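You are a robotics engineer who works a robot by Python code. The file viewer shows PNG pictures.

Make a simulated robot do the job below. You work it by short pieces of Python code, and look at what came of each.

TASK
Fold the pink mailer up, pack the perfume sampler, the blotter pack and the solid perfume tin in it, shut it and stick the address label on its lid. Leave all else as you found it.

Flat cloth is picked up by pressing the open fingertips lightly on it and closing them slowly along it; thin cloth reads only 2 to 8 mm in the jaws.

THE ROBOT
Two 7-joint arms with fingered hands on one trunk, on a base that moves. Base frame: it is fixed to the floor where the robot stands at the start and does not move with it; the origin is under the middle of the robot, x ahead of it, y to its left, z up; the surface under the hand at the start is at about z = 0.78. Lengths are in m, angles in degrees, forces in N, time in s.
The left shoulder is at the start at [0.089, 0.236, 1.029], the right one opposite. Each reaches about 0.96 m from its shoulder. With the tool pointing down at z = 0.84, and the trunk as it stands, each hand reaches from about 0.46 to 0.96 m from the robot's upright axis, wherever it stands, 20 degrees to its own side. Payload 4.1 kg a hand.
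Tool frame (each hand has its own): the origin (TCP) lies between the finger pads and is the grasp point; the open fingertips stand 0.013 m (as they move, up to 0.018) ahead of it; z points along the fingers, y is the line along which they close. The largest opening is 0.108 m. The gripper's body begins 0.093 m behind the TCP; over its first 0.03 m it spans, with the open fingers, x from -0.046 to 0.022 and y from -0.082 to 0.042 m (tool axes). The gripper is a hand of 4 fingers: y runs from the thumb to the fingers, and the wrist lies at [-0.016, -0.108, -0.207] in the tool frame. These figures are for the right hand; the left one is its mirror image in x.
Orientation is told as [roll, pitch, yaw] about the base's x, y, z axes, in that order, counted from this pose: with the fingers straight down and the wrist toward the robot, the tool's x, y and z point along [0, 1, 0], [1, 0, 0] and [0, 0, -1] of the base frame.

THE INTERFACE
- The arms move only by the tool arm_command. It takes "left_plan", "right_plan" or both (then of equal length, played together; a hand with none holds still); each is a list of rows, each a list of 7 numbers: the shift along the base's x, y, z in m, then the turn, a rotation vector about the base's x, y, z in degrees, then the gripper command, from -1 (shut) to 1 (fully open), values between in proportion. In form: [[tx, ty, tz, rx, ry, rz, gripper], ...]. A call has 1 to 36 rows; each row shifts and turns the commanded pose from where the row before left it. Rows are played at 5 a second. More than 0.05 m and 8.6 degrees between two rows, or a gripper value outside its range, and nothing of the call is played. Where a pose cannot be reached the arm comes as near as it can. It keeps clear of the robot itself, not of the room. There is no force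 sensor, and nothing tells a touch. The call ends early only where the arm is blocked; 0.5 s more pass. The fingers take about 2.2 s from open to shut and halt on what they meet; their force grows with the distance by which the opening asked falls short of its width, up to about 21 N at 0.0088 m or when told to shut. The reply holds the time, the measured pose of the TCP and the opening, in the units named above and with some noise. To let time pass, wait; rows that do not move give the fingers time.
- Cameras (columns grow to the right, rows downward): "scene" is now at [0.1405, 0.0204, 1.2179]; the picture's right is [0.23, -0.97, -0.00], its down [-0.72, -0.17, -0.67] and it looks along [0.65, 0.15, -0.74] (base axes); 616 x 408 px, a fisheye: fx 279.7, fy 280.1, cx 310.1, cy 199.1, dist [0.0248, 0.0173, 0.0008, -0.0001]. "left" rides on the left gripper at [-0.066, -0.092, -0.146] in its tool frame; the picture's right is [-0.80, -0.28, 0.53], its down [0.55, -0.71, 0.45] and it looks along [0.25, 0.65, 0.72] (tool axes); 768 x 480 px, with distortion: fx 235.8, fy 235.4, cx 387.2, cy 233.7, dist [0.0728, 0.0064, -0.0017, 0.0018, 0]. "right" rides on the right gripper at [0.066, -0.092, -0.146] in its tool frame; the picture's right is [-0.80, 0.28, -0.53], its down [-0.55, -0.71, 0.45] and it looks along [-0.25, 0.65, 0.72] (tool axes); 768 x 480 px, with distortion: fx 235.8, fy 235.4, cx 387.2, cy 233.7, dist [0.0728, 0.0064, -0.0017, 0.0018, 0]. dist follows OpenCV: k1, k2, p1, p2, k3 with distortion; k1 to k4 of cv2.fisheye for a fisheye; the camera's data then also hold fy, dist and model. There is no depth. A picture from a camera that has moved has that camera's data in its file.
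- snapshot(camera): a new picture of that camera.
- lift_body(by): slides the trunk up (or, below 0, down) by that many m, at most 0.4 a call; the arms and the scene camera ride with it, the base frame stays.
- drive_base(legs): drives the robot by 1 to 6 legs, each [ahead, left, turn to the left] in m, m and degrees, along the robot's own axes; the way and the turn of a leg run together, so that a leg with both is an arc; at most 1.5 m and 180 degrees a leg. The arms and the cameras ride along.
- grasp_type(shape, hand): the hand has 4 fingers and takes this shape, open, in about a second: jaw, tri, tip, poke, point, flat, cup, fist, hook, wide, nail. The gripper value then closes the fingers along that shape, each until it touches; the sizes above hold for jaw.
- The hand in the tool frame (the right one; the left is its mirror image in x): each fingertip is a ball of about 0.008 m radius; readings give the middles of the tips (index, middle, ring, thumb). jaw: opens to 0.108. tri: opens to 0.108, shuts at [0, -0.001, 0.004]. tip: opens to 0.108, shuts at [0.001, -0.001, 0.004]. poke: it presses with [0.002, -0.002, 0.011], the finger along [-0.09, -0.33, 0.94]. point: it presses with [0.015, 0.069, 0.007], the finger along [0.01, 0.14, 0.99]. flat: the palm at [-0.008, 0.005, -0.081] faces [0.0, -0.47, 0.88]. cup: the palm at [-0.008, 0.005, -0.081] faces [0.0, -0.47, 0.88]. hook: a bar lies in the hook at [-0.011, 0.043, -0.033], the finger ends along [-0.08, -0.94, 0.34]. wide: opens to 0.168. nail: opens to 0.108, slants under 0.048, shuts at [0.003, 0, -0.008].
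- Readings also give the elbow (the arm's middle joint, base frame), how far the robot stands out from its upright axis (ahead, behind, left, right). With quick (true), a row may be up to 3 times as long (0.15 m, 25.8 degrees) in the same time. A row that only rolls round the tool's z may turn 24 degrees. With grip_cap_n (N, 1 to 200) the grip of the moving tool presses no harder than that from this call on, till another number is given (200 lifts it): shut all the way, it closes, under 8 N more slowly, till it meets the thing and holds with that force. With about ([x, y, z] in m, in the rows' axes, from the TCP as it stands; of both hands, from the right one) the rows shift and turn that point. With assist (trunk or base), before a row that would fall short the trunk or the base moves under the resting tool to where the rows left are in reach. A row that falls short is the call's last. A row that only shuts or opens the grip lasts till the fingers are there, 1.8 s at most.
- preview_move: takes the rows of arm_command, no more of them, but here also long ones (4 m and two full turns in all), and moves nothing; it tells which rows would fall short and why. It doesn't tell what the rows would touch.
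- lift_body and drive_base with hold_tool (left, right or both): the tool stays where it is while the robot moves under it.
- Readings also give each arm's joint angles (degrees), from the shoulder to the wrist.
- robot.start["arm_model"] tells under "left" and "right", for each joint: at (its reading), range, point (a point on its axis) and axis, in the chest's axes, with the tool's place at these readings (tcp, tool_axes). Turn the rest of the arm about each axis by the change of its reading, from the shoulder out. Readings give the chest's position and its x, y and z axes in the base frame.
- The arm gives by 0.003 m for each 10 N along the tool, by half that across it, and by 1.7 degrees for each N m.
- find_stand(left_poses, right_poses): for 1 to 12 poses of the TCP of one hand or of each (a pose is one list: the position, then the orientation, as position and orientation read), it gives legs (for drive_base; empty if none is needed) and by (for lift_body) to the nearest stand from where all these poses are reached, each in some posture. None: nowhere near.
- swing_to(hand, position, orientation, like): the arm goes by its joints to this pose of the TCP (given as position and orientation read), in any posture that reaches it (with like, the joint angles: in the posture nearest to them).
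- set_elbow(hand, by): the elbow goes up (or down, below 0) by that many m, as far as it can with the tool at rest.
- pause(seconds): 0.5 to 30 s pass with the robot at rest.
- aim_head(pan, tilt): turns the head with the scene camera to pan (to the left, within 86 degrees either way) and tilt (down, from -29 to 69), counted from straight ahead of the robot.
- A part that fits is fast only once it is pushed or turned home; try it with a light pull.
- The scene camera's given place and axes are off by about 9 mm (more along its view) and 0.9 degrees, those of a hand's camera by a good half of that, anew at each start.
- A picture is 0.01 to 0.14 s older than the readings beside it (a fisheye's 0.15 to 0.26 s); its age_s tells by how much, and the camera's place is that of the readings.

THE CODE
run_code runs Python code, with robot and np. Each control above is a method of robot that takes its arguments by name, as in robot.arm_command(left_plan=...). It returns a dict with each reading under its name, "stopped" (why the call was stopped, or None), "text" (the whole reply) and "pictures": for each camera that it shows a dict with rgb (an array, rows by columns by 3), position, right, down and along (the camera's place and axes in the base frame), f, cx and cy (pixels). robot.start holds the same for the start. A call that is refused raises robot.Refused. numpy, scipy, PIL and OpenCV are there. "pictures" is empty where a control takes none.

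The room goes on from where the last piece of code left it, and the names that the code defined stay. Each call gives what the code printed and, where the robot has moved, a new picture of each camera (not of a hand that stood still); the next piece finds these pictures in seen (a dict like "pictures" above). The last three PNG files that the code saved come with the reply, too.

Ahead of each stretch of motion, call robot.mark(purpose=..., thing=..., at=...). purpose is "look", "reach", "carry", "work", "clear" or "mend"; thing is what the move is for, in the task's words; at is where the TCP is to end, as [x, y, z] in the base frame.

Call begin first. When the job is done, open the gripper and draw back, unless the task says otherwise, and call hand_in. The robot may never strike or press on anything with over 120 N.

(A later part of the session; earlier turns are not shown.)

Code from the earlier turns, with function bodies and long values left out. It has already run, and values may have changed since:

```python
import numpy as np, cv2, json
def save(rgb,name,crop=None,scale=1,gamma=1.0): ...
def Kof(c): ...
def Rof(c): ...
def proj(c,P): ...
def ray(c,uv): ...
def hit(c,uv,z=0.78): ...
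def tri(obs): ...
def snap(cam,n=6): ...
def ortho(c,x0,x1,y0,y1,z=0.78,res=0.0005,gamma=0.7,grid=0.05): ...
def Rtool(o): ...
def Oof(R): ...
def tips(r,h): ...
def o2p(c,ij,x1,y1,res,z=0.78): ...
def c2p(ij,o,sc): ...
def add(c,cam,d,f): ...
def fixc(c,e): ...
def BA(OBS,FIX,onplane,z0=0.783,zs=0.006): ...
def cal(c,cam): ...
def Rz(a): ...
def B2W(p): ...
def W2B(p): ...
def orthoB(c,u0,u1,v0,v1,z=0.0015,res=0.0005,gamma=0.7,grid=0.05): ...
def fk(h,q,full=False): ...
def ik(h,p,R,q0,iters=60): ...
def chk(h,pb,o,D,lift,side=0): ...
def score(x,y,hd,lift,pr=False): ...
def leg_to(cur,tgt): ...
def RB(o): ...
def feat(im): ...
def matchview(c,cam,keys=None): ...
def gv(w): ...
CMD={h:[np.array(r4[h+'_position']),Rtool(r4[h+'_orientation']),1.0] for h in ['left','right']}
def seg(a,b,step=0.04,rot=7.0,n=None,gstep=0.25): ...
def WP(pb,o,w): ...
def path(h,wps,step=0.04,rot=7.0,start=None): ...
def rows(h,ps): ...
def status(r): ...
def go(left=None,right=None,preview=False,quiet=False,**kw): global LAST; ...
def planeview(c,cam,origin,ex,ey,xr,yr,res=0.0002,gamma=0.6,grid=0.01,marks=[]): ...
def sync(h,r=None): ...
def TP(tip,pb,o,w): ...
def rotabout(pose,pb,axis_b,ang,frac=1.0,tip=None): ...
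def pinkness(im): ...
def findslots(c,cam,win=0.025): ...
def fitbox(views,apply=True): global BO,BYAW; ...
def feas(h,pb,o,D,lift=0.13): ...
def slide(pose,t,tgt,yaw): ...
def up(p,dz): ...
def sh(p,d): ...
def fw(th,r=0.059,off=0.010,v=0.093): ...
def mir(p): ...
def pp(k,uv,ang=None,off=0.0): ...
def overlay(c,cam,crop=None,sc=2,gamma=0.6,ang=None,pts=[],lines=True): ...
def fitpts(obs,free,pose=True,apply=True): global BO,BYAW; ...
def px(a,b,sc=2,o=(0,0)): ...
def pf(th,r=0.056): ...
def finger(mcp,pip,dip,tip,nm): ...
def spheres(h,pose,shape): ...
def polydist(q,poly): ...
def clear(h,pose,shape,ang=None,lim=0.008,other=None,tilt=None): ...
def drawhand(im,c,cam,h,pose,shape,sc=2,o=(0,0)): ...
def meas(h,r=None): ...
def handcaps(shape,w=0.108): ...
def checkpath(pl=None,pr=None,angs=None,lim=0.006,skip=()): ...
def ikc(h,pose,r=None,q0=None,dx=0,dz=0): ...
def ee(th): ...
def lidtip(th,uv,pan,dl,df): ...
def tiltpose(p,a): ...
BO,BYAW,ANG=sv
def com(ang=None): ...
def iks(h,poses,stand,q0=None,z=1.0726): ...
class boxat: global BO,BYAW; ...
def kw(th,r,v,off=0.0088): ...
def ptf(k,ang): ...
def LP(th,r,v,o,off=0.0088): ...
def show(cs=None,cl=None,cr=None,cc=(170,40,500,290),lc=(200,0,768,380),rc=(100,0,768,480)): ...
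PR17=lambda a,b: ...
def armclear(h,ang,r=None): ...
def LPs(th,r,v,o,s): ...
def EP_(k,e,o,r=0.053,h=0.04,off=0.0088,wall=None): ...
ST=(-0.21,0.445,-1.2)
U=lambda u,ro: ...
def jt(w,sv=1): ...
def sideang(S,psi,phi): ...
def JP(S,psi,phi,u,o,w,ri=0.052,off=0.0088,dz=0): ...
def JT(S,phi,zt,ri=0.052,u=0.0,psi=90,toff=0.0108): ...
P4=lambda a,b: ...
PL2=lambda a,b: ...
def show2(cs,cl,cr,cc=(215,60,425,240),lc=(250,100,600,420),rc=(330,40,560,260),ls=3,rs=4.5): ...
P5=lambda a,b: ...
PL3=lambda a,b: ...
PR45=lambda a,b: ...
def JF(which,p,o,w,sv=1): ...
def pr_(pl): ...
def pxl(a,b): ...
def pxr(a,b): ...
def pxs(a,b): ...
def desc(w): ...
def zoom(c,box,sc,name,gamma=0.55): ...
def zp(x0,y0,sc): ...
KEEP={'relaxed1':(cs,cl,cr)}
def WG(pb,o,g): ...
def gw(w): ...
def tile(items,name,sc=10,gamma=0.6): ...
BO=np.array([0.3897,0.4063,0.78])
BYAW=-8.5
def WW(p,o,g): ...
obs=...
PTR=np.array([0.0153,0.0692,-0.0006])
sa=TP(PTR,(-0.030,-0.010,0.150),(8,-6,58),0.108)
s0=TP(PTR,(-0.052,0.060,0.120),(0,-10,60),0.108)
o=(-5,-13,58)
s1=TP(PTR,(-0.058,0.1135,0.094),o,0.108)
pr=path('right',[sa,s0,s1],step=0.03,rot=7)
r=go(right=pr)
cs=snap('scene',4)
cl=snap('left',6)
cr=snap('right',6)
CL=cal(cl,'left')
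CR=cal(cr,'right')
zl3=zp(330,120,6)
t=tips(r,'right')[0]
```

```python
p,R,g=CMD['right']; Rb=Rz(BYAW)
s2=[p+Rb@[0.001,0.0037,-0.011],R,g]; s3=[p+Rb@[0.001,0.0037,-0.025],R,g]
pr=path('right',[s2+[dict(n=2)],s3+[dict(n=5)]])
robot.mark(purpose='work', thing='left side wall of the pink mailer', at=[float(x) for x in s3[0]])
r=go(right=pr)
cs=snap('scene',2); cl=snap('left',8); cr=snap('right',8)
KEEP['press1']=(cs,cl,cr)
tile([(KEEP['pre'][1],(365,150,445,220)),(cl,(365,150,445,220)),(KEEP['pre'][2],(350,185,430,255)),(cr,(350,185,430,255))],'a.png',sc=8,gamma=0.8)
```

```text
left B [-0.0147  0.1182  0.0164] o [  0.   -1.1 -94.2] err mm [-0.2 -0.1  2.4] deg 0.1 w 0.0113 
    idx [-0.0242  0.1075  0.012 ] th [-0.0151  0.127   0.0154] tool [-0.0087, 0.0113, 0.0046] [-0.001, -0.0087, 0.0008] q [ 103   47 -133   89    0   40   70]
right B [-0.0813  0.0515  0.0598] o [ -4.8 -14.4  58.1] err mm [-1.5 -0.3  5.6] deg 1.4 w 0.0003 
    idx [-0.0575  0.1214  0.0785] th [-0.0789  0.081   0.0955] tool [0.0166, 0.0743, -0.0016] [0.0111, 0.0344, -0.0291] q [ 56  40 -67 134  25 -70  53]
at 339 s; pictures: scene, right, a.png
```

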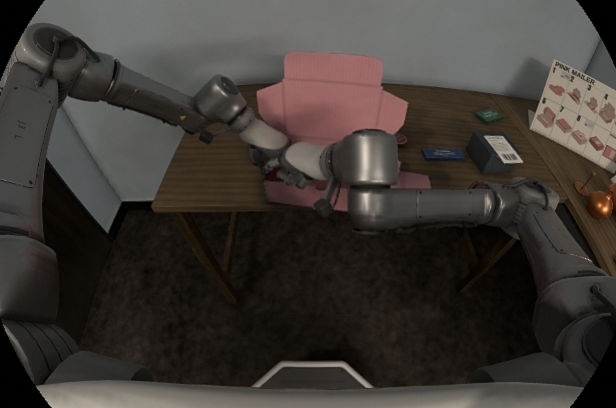

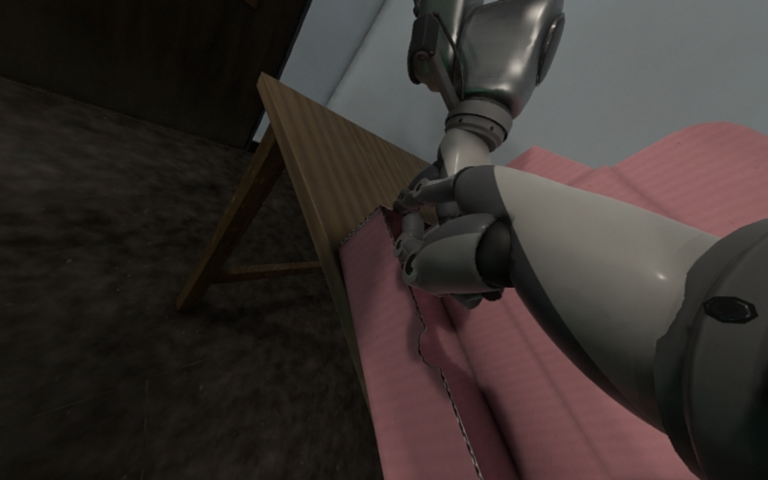

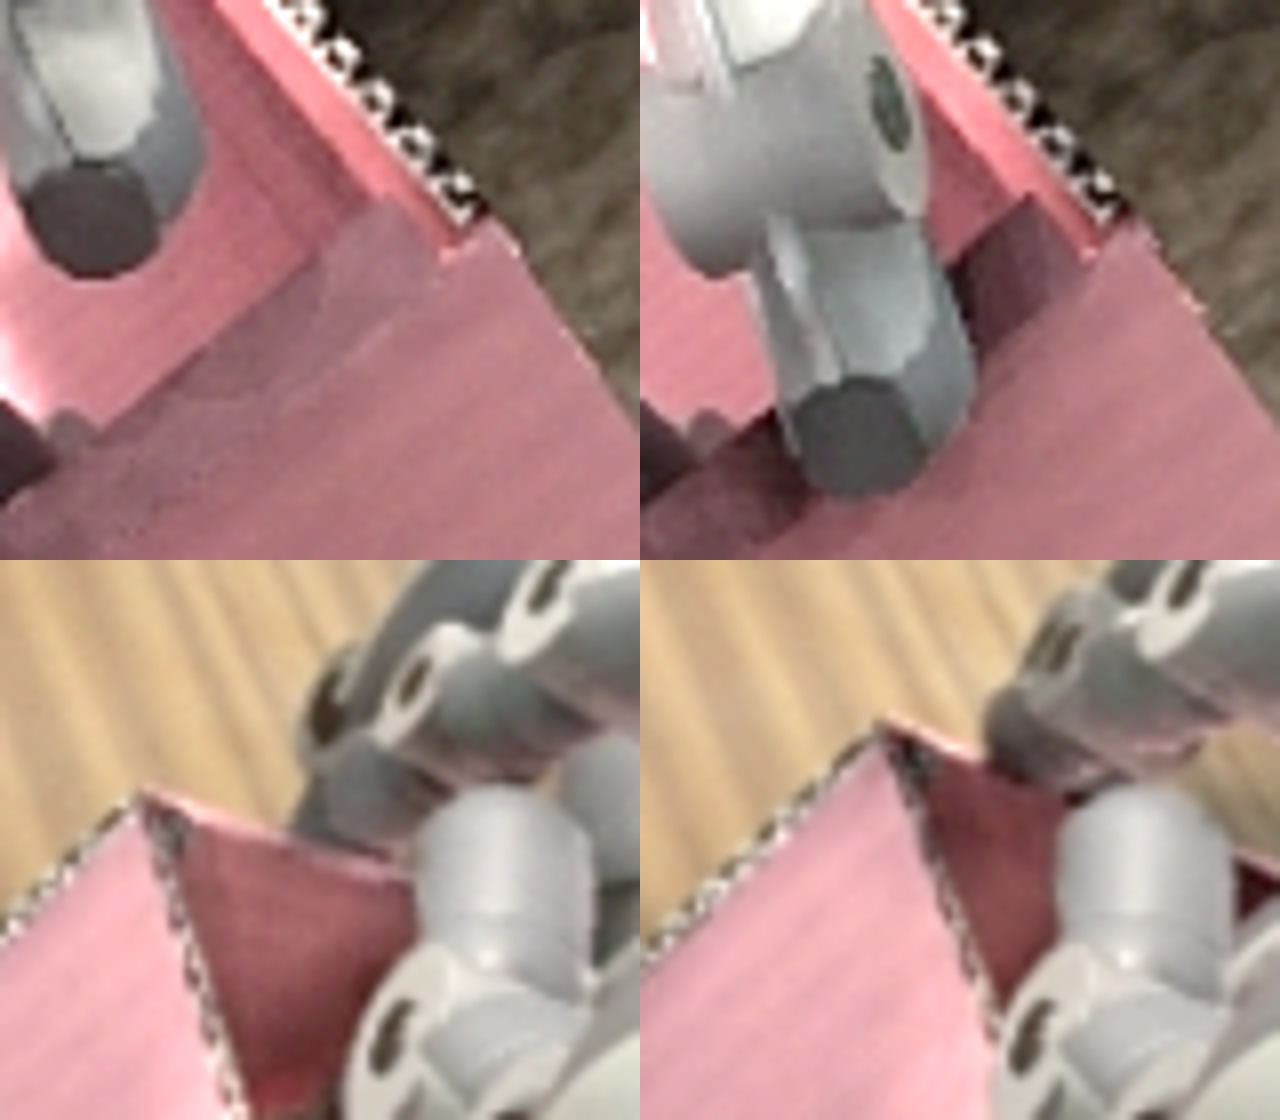

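```python
p,R,g=CMD['right']
s4=[p+Rb@[0,-0.002,0.011],R,g]; s5=[p+Rb@[-0.001,-0.0062,0.009],R,g]; s6=[p+Rb@[-0.001,-0.0072,-0.002],R,g]
pr=path('right',[s4+[dict(n=2)],s5+[dict(n=1)],s6+[dict(n=5)]])
pl=[CMD['left'][:2]+[-1.0]]
r=go(left=pl,right=pr,grip_cap_n=6)
cs=snap('scene',2); cl=snap('left',8); cr=snap('right',8)
KEEP['press2']=(cs,cl,cr)
tile([(KEEP['pre'][1],(365,150,445,220)),(cl,(365,150,445,220)),(KEEP['press1'][2],(350,185,430,255)),(cr,(350,185,430,255))],'a.png',sc=8,gamma=0.8)
```

```text
left B [-0.0148  0.1176  0.0144] o [  0.1  -0.9 -94.3] err mm [-0.3 -0.7  0.4] deg 0.2 w 0.0098 
    idx [-0.0232  0.1068  0.0108] th [-0.0152  0.128   0.0113] tool [-0.0076, 0.0113, 0.0038] [-0.0012, -0.0104, 0.0029] q [ 103   47 -133   89    0   40   70]
right B [-0.0821  0.0443  0.0621] o [ -4.6 -15.4  58.2] err mm [-1.3 -0.3  9.9] deg 2.4 w 0.0003 
    idx [-0.0597  0.1083  0.0796] th [-0.0799  0.0732  0.0983] tool [0.0147, 0.0685, -0.0005] [0.0111, 0.0344, -0.0291] q [ 55  41 -67 135  24 -68  53]
at 342 s; pictures: scene, right, a.png
```

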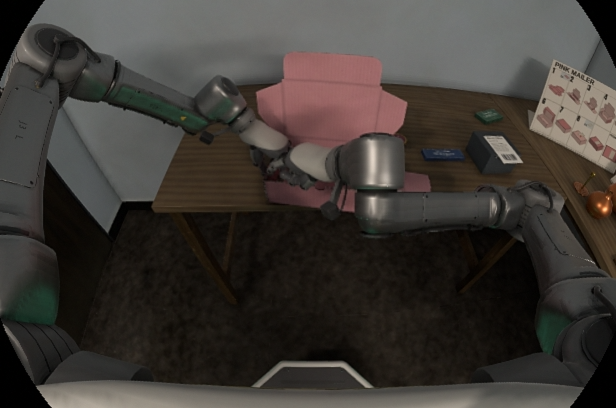

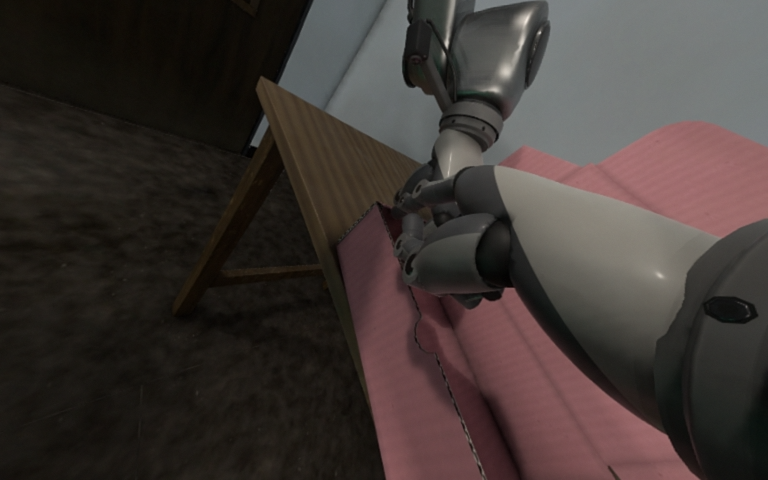

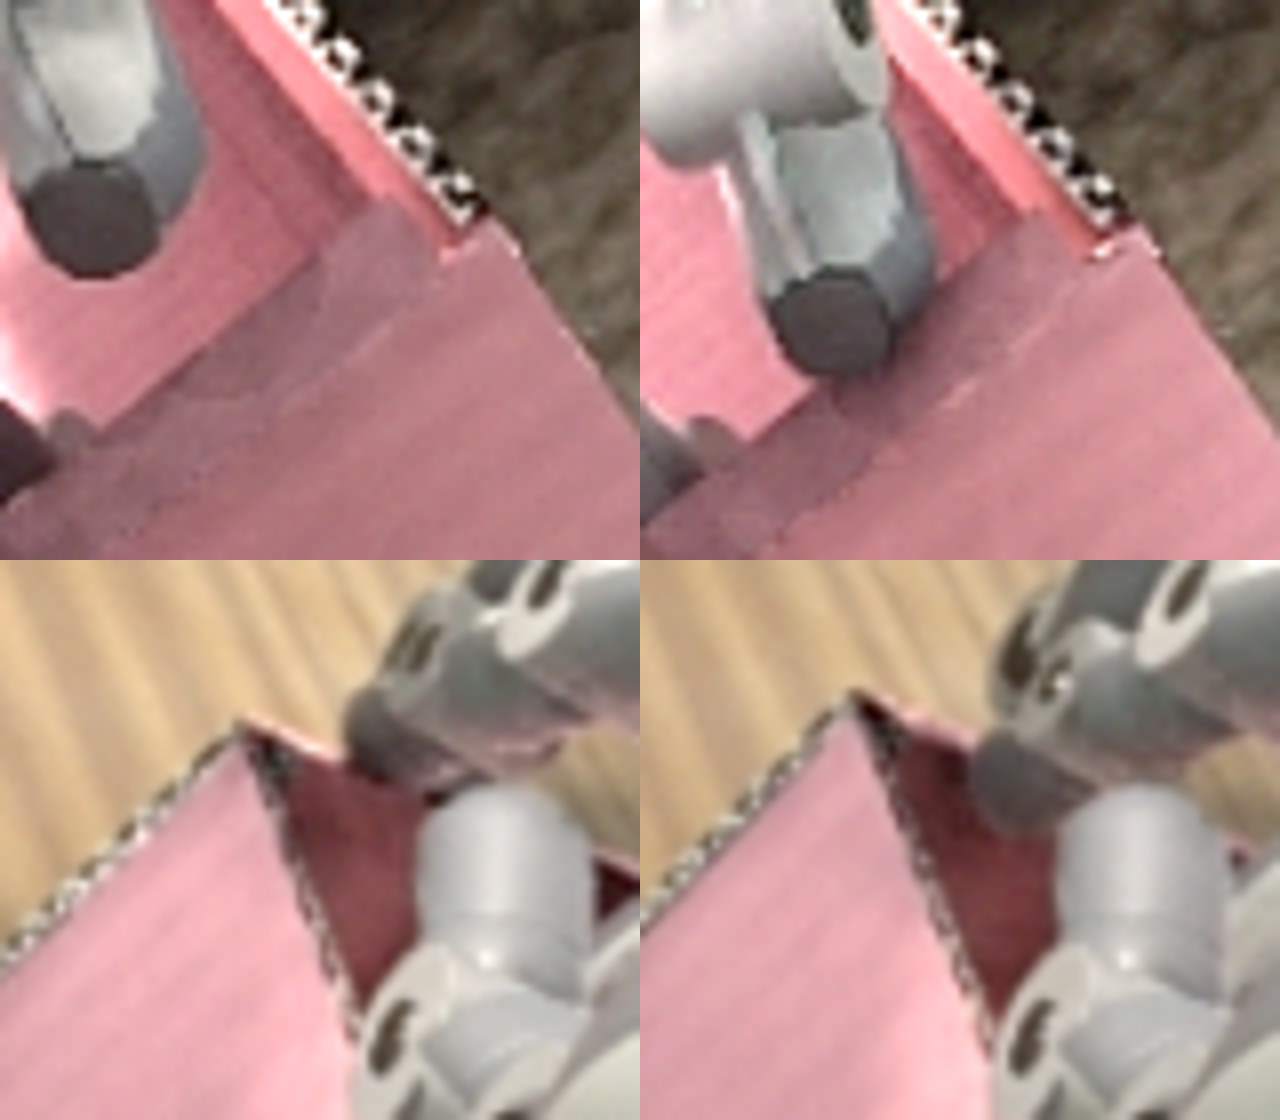

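```python
def tilt_meas(cl,cr,pts):
    CL=cal(cl,'left'); CR=cal(cr,'right'); a_=zp(365,150,8); b_=zp(350,185,8); out=[]
    for nm,a,b in pts:
        P,e=tri([(CL,a_(*a)),(CR,b_(*b))]); print(nm,np.round(W2B(P),4),np.round(e[0],4))
tilt_meas(cl,cr,[('outer',(497,228),(212,130)),('inner',(393,208),(263,172))])
tilt_meas(KEEP['pre'][1],KEEP['pre'][2],[('outer',(490,222),(143,232)),('inner',(385,198),(192,268))])
tile([(cl,(395,160,445,200)),(cr,(362,192,412,232))],'a.png',sc=13,gamma=0.7)
zoom(cl,(200,100,520,380),4,'b.png',0.6)
```

```text
outer [-0.0788  0.1222  0.0716] 0.0001
inner [-0.0743  0.1155  0.0734] 0.0002
outer [-0.0784  0.1218  0.072 ] 0.0001
inner [-0.0741  0.1156  0.0745] 0.0003
at 342 s; pictures: a.png, b.png
```

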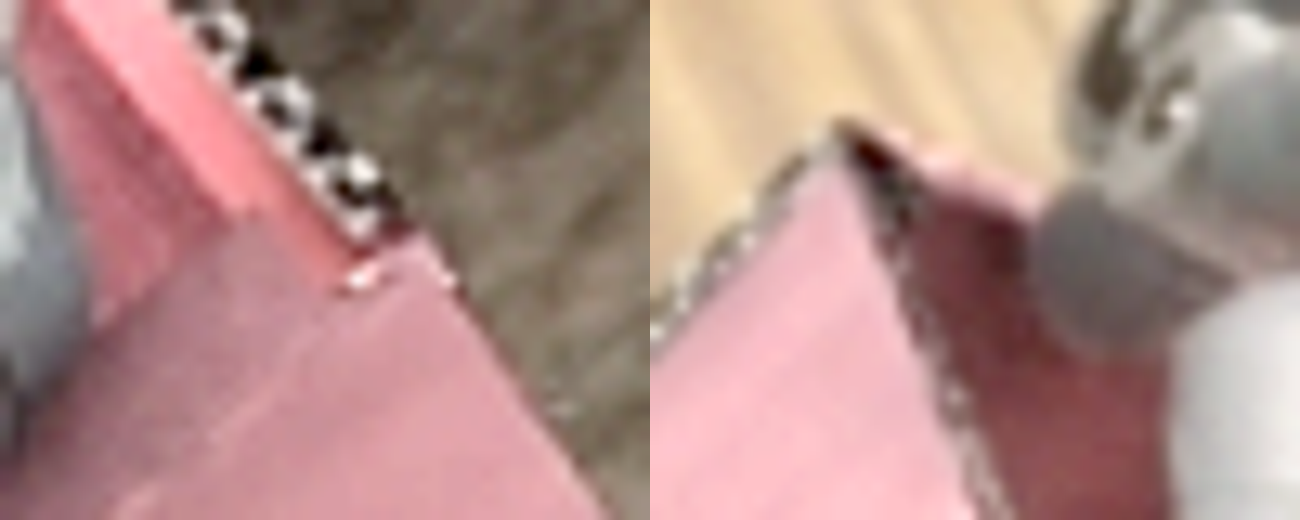

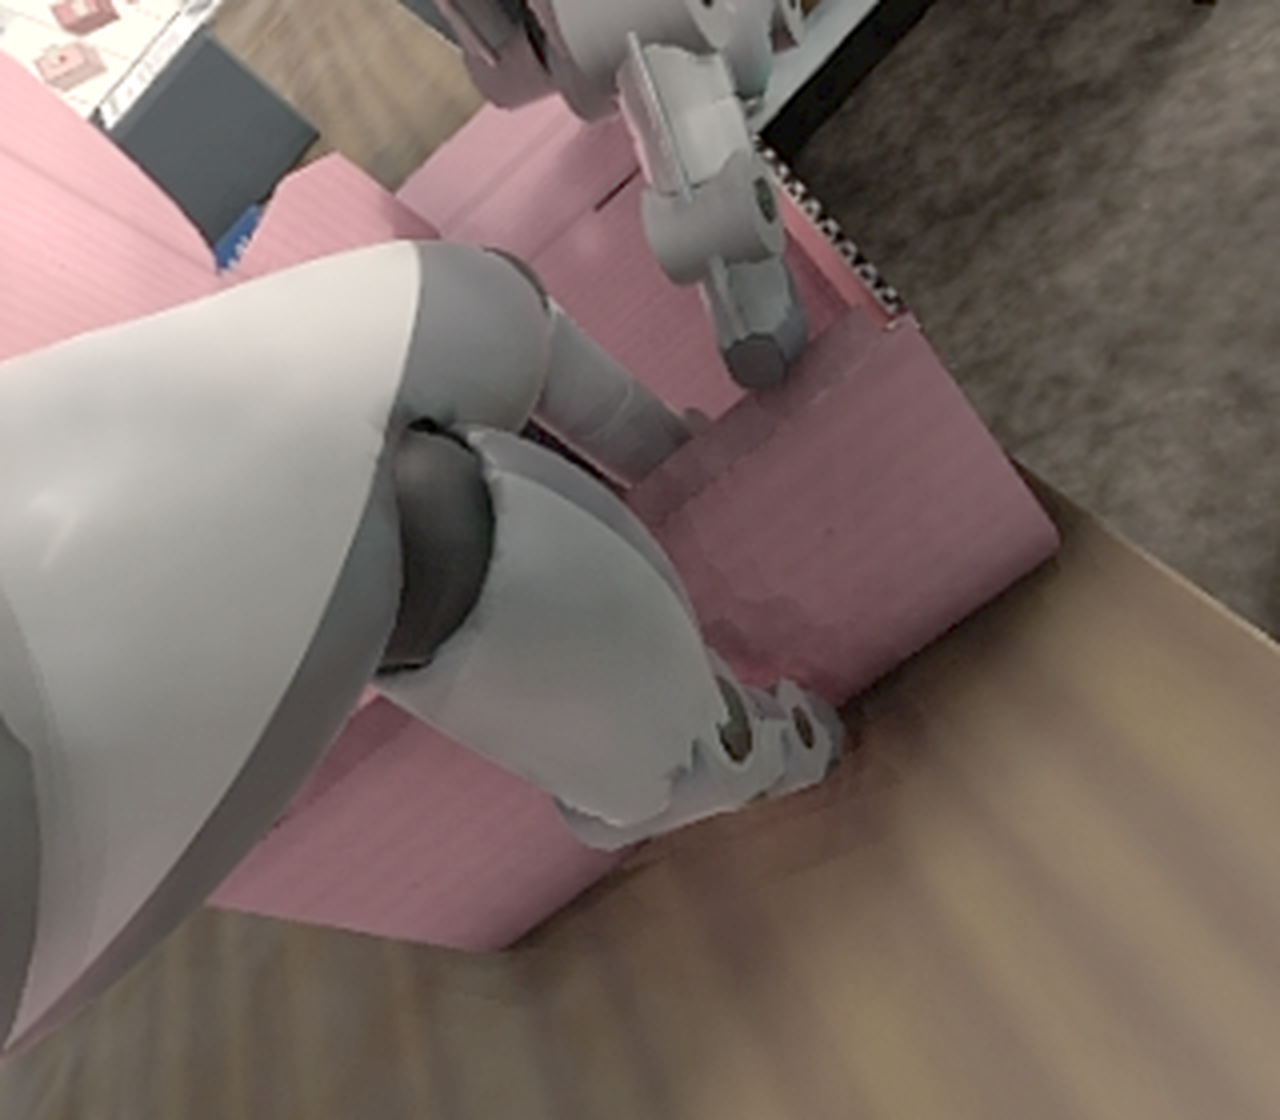

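```python
robot.pause(seconds=8)
p,R,g=CMD['left']
for w in (0.0145,0.019):
    r=go(left=[[p,R,gv(w)]]*3)
    print(r['left_fingertips'])
cs=snap('scene',2); cl=snap('left',8); cr=snap('right',8)
KEEP['press3']=(cs,cl,cr)
tile([(KEEP['press2'][1],(365,150,445,220)),(cl,(365,150,445,220)),(KEEP['press2'][2],(350,185,430,255)),(cr,(350,185,430,255))],'a.png',sc=8,gamma=0.8)
```

```text
left B [-0.0172  0.1199  0.0141] o [  0.1  -1.  -94.3] err mm [-2.7  1.6  0.1] deg 0.2 w 0.0131 
    idx [-0.026   0.1075  0.0102] th [-0.0163  0.1325  0.0109] tool [-0.0078, 0.013, 0.0041] [0.0, -0.0127, 0.003] q [ 103   47 -133   89    0   40   70]
right B [-0.0816  0.046   0.0617] o [ -4.4 -15.6  58.1] err mm [-0.7  1.4  9.5] deg 2.7 w 0.1035 
    idx [-0.0595  0.1092  0.0787] th [-0.0794  0.0747  0.0981] tool [0.0147, 0.0675, 0.0001] [0.0111, 0.0344, -0.0291] q [ 55  41 -67 135  24 -68  53]
[[-0.0078, 0.013, 0.0041], [0.0095, 0.0134, 0.0032], [0.0284, 0.0117, 0.0024], [0.0, -0.0127, 0.003]]
left B [-0.0169  0.1197  0.0145] o [  0.1  -1.  -94.3] err mm [-2.4  1.4  0.5] deg 0.2 w 0.0181 
    idx [-0.0267  0.1022  0.0103] th [-0.0161  0.1352  0.0112] tool [-0.0085, 0.0181, 0.0045] [-0.0004, -0.0156, 0.003] q [ 103   47 -133   89    0   40   70]
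right B [-0.0819  0.0458  0.0616] o [ -4.4 -15.5  58.2] err mm [-1.   1.3  9.4] deg 2.6 w 0.0 
    idx [-0.0601  0.1092  0.0794] th [-0.0797  0.0746  0.0979] tool [0.0149, 0.0677, -0.0008] [0.0111, 0.0344, -0.0291] q [ 55  41 -67 135  24 -68  53]
[[-0.0085, 0.0181, 0.0045], [0.0097, 0.0143, 0.0033], [0.0273, 0.0155, 0.0019], [-0.0004, -0.0156, 0.003]]
at 352 s; pictures: scene, left, a.png
```

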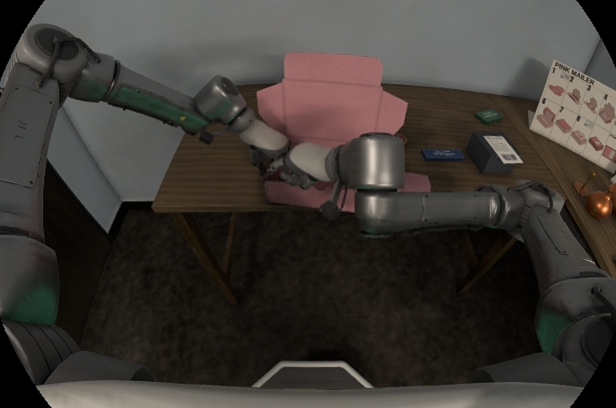

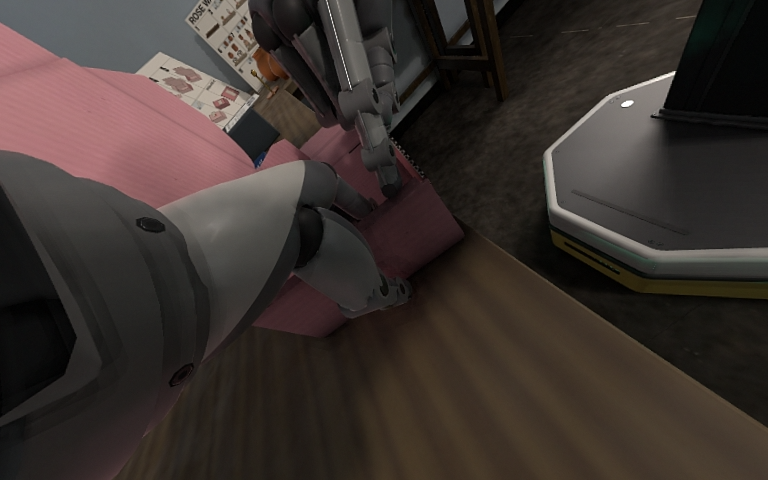

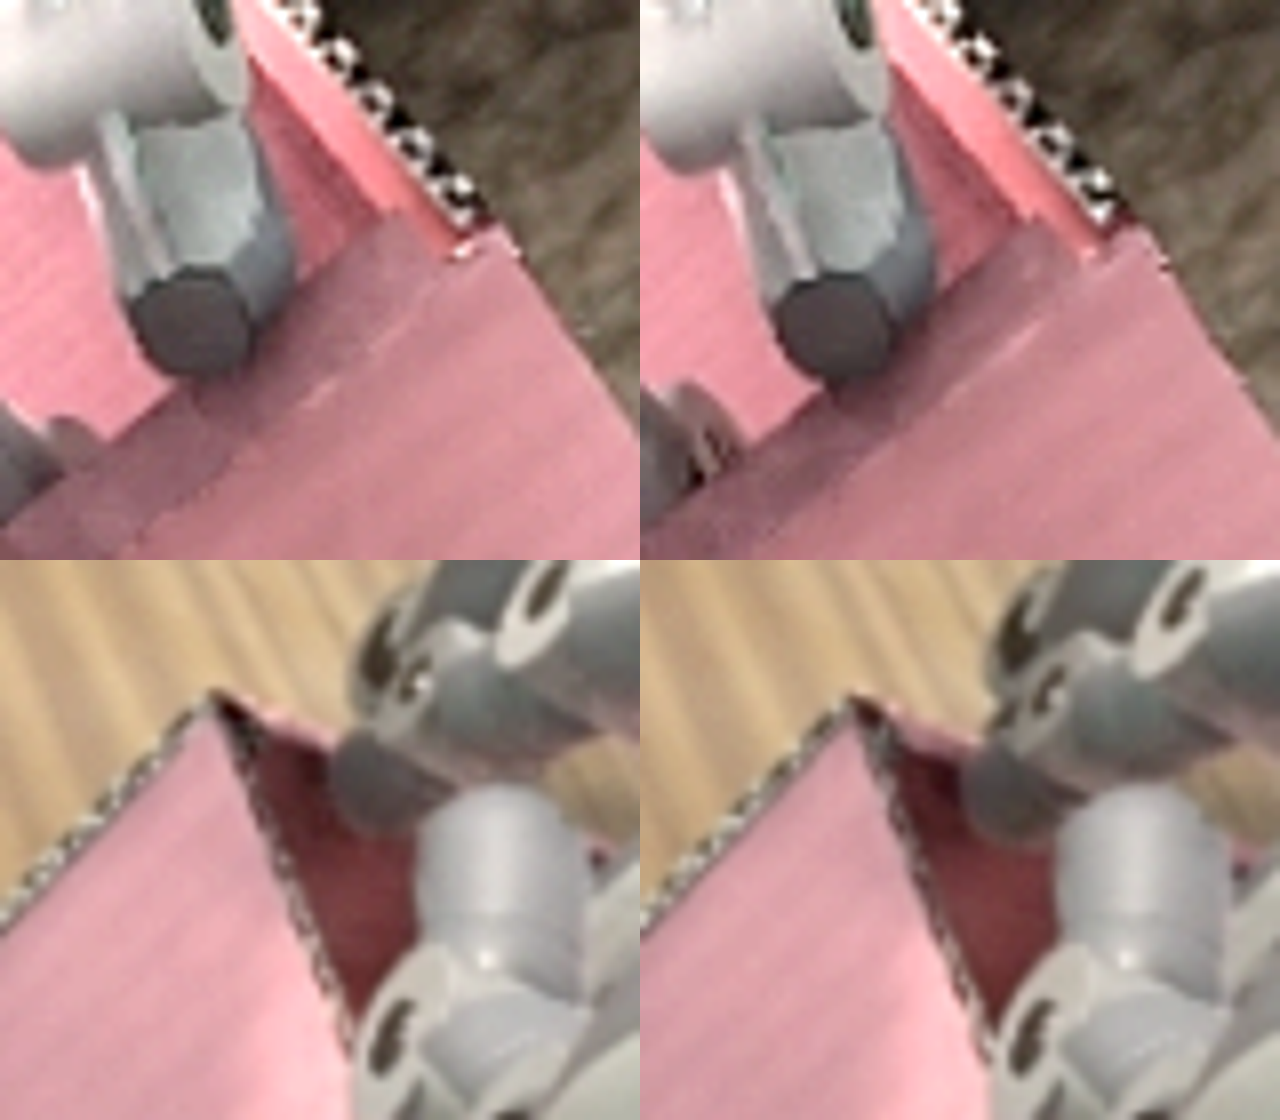

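```python
p,R,g=CMD['left']
r=go(left=path('left',[[p+[0,0,0.014],R,gv(0.034),dict(n=3)]]),grip_cap_n=200)
print(r['left_fingertips'])
robot.pause(seconds=20)
cl0=snap('left',8)
p,R,g=CMD['right']
robot.mark(purpose='clear', thing='left side wall of the pink mailer', at=[float(x) for x in p+[0,0,0.022]])
r=go(right=path('right',[[p+[0,0,0.012],R,g,dict(n=4)],[p+Rb@[0,-0.006,0.024],R,g,dict(n=2)]]),grip_cap_n=200)
print(r['left_fingertips'])
cs=snap('scene',2); cl=snap('left',8); cr=snap('right',8)
KEEP['rel']=(cs,cl,cr)
tile([(cl0,(375,165,455,235)),(cl,(375,165,455,235)),(KEEP['press3'][2],(350,185,430,255)),(cr,(350,195,430,265))],'a.png',sc=8,gamma=0.8)
zoom(cl,(200,100,520,380),4,'b.png',0.6)
```

```text
left B [-0.0154  0.1193  0.0286] o [  0.1  -1.  -94.3] err mm [-0.9  1.   0.6] deg 0.2 w 0.0342 
    idx [-0.0265  0.0959  0.0251] th [-0.0119  0.144   0.0246] tool [-0.0093, 0.0241, 0.0039] [0.0016, -0.0249, 0.0036] q [ 102   48 -130   89   -5   41   74]
right B [-0.0816  0.0459  0.0616] o [ -4.4 -15.5  58.1] err mm [-0.7  1.3  9.4] deg 2.6 w 0.0 
    idx [-0.0597  0.1092  0.0794] th [-0.0793  0.0747  0.0979] tool [0.0149, 0.0677, -0.0008] [0.0111, 0.0344, -0.0291] q [ 55  41 -67 135  24 -68  53]
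[[-0.0093, 0.0241, 0.0039], [0.0107, 0.024, 0.0042], [0.0282, 0.0252, 0.0002], [0.0016, -0.0249, 0.0036]]
left B [-0.015   0.1196  0.0283] o [  0.1  -1.  -94.3] err mm [-0.5  1.3  0.3] deg 0.2 w 0.0343 
    idx [-0.0261  0.0962  0.0248] th [-0.0116  0.1442  0.0243] tool [-0.0093, 0.0241, 0.0039] [0.0016, -0.0249, 0.0036] q [ 102   49 -130   89   -5   41   74]
right B [-0.0816  0.0384  0.0771] o [ -4.9 -13.1  58.1] err mm [-0.7 -0.2  0.9] deg 0.2 w 0.1036 
    idx [-0.0621  0.0951  0.0859] th [-0.0787  0.0686  0.1122] tool [0.0138, 0.0589, 0.0035] [0.0111, 0.0344, -0.0291] q [ 58  42 -66 136  29 -71  53]
[[-0.0093, 0.0241, 0.0039], [0.0107, 0.024, 0.0042], [0.0282, 0.0252, 0.0002], [0.0016, -0.0249, 0.0036]]
at 375 s; pictures: scene, right, left, a.png, b.png
```

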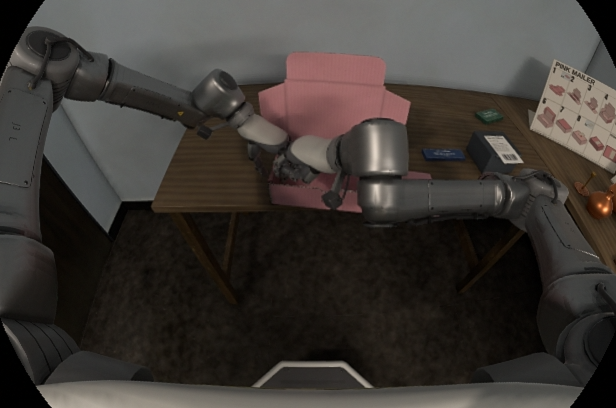

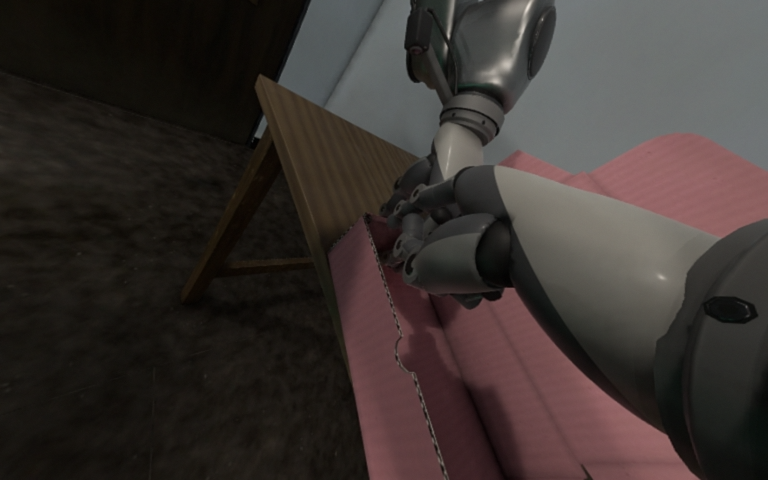

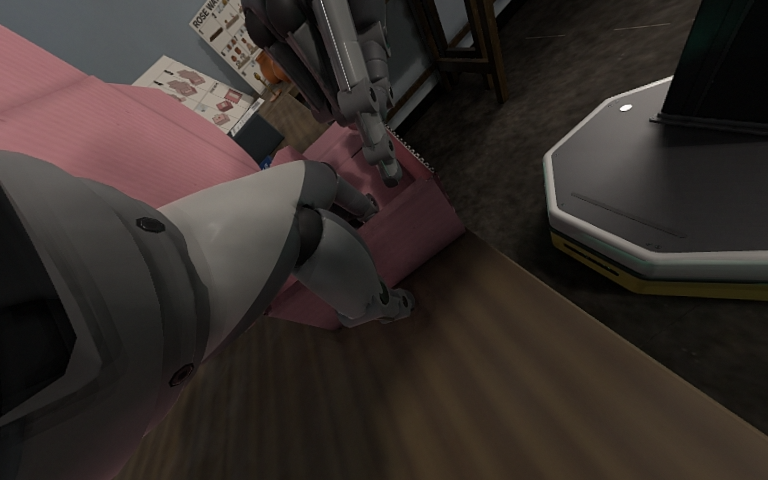

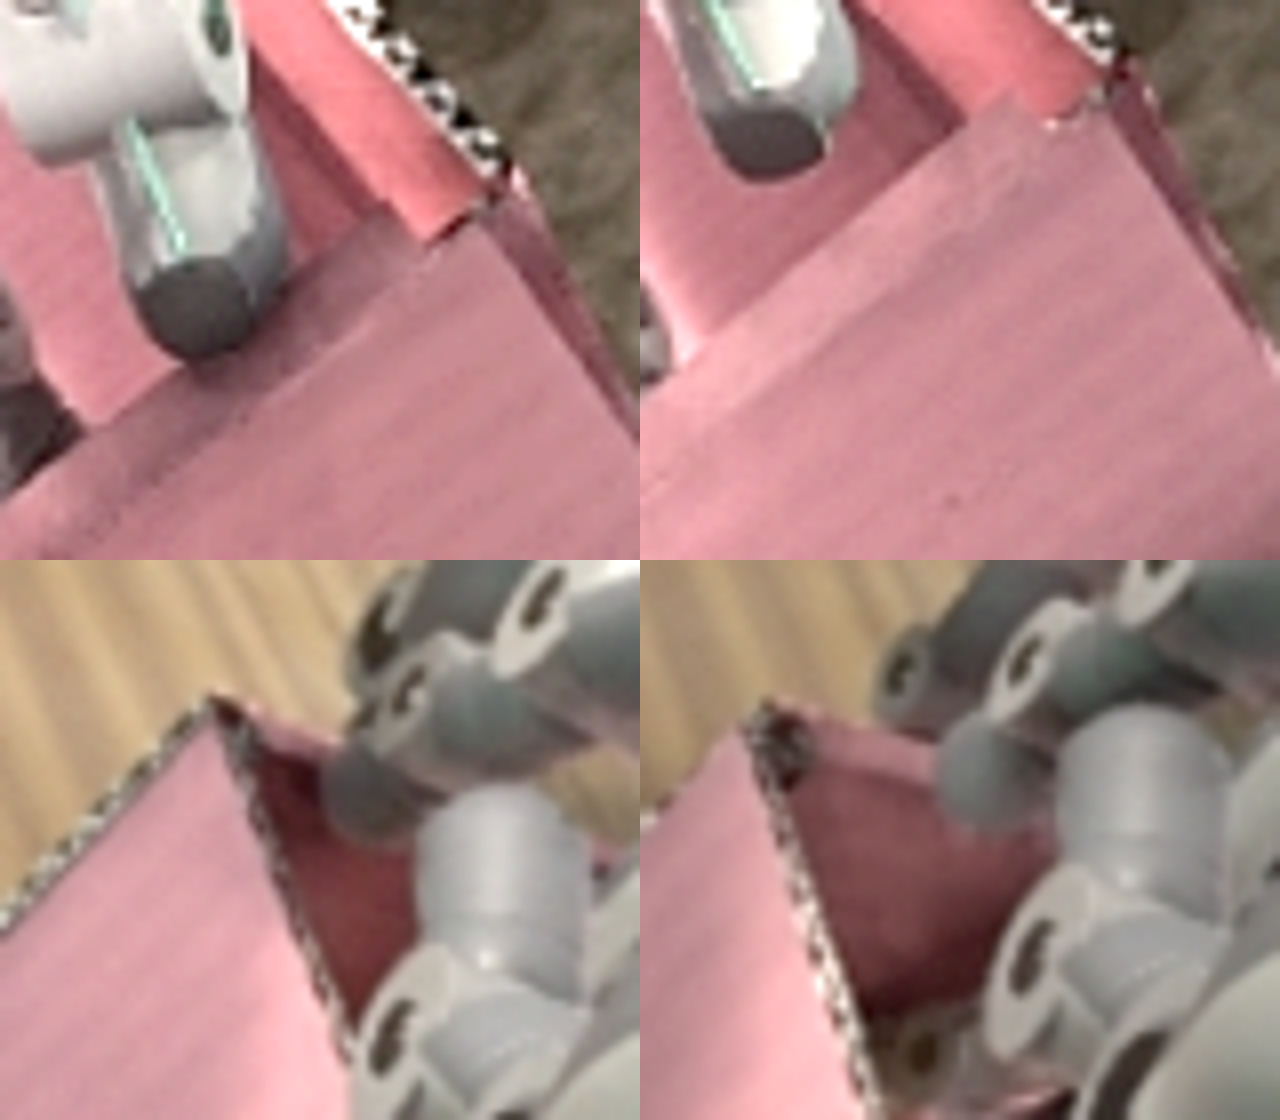

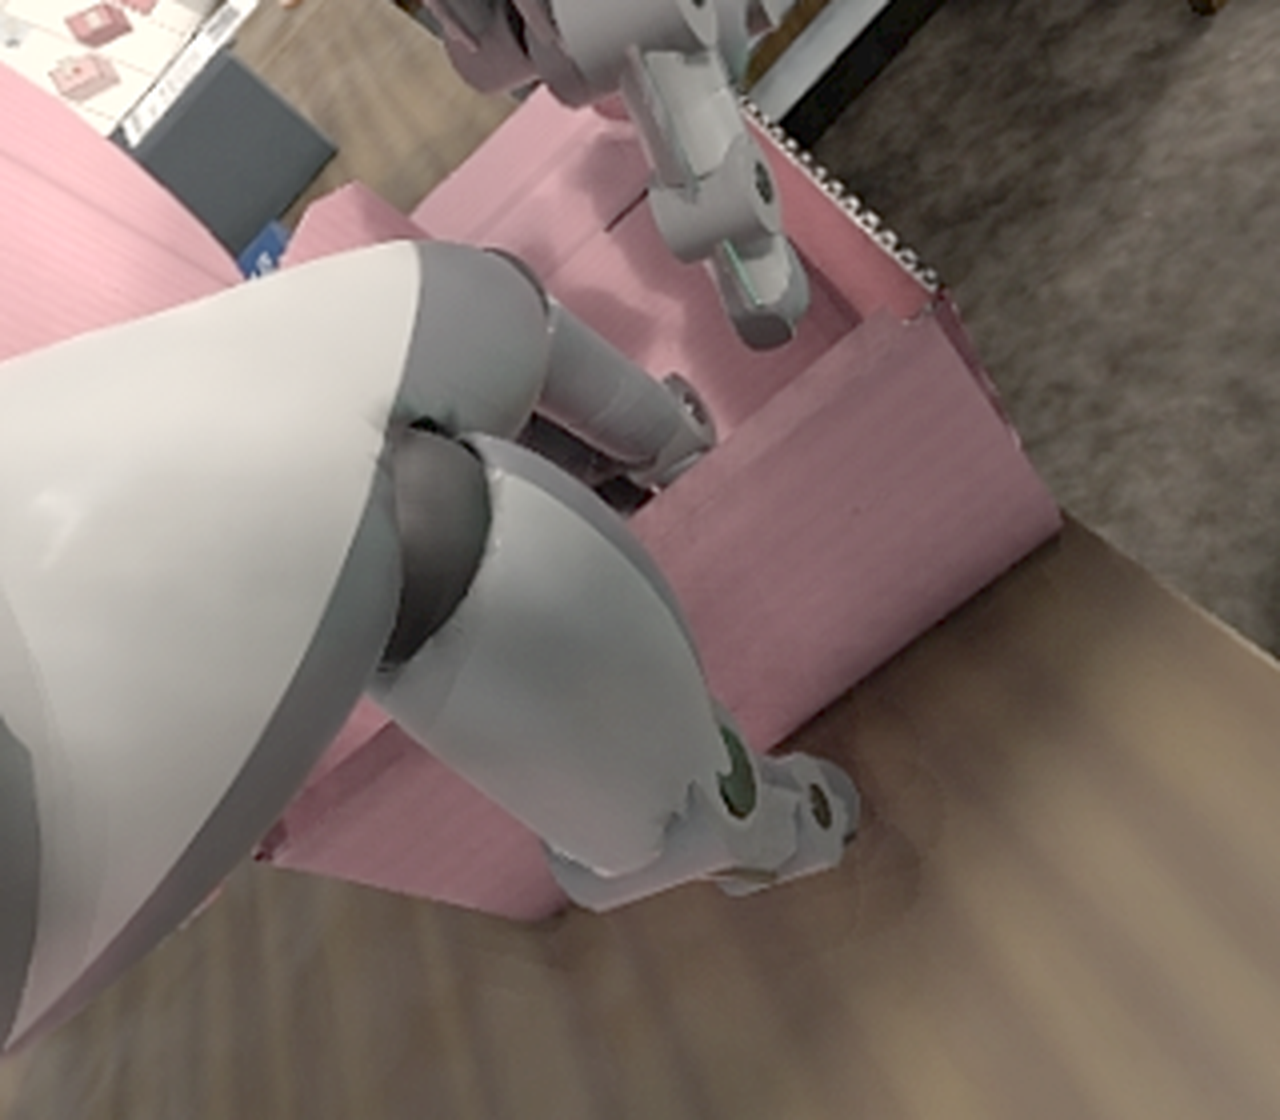

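```python
ANG.update(oL=90,sL=90,iL=90,F=85,K=86.5)
zl4=zp(200,100,4)
zoom(cs,(235,45,455,235),6,'a.png',0.7)
obs=[(cl,'left','oL',(-0.078,0.1195),zl4(1060,525)),
     (cl,'left','oL',(0.078,0.1195),zl4(525,918)),
     (cl,'left','oL',(-0.078,0.1915),zl4(932,313)),
     (cl,'left','base',(-0.026,-0.114),zl4(606,232)),
     (cl,'left','iR',(0.071,-0.2675),zl4(412,216)),
     (cs,'scene','fL',(0.267,0.1715),(259.5,92)),
     (cs,'scene','fR',(0.267,-0.1715),(410.5,101.5)),
     (cs,'scene','base',(-0.0765,0.1195),(271.5,203)),
     (cr,'right','base',(-0.0765,0.1195),(330,253)),
     ]
fitpts(obs,['K'],pose=True); print(BO,BYAW)
r=robot.pause(seconds=0.5); status(r)
show(cs,cl,cr)
```

```text
shift mm [-4.2 -4.6] turn 0.5 {'K': np.float64(84.0)} res [-0.4 -0.4  0.8 -1.4 -3.8  0.1  1.9 -2.2 -2.4  1.2 -0.8 -0.5 -1.3  0.4 -0.9 -0.4 -3.3 -3.8]
[0.3825 0.4008 0.78  ] -9.404150614655611
left B [-0.0106  0.1249  0.0283] o [  0.1  -1.  -94.8] err mm [-0.4  1.3  0.3] deg 0.2 w 0.0343 
    idx [-0.0219  0.1016  0.0248] th [-0.0069  0.1495  0.0243] tool [-0.0093, 0.0241, 0.0039] [0.0016, -0.0249, 0.0036] q [ 102   49 -130   89   -5   41   74]
right B [-0.0778  0.0442  0.077 ] o [ -4.9 -13.   57.6] err mm [-0.6 -0.3  0.8] deg 0.1 w 0.0 
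    idx [-0.0552  0.1089  0.0907] th [-0.0746  0.0744  0.1121] tool [0.0157, 0.0681, 0.0003] [0.0111, 0.0344, -0.0291] q [ 58  42 -66 136  29 -71  53]
at 376 s; pictures: scene, right, a.png, b.png, c.png
```

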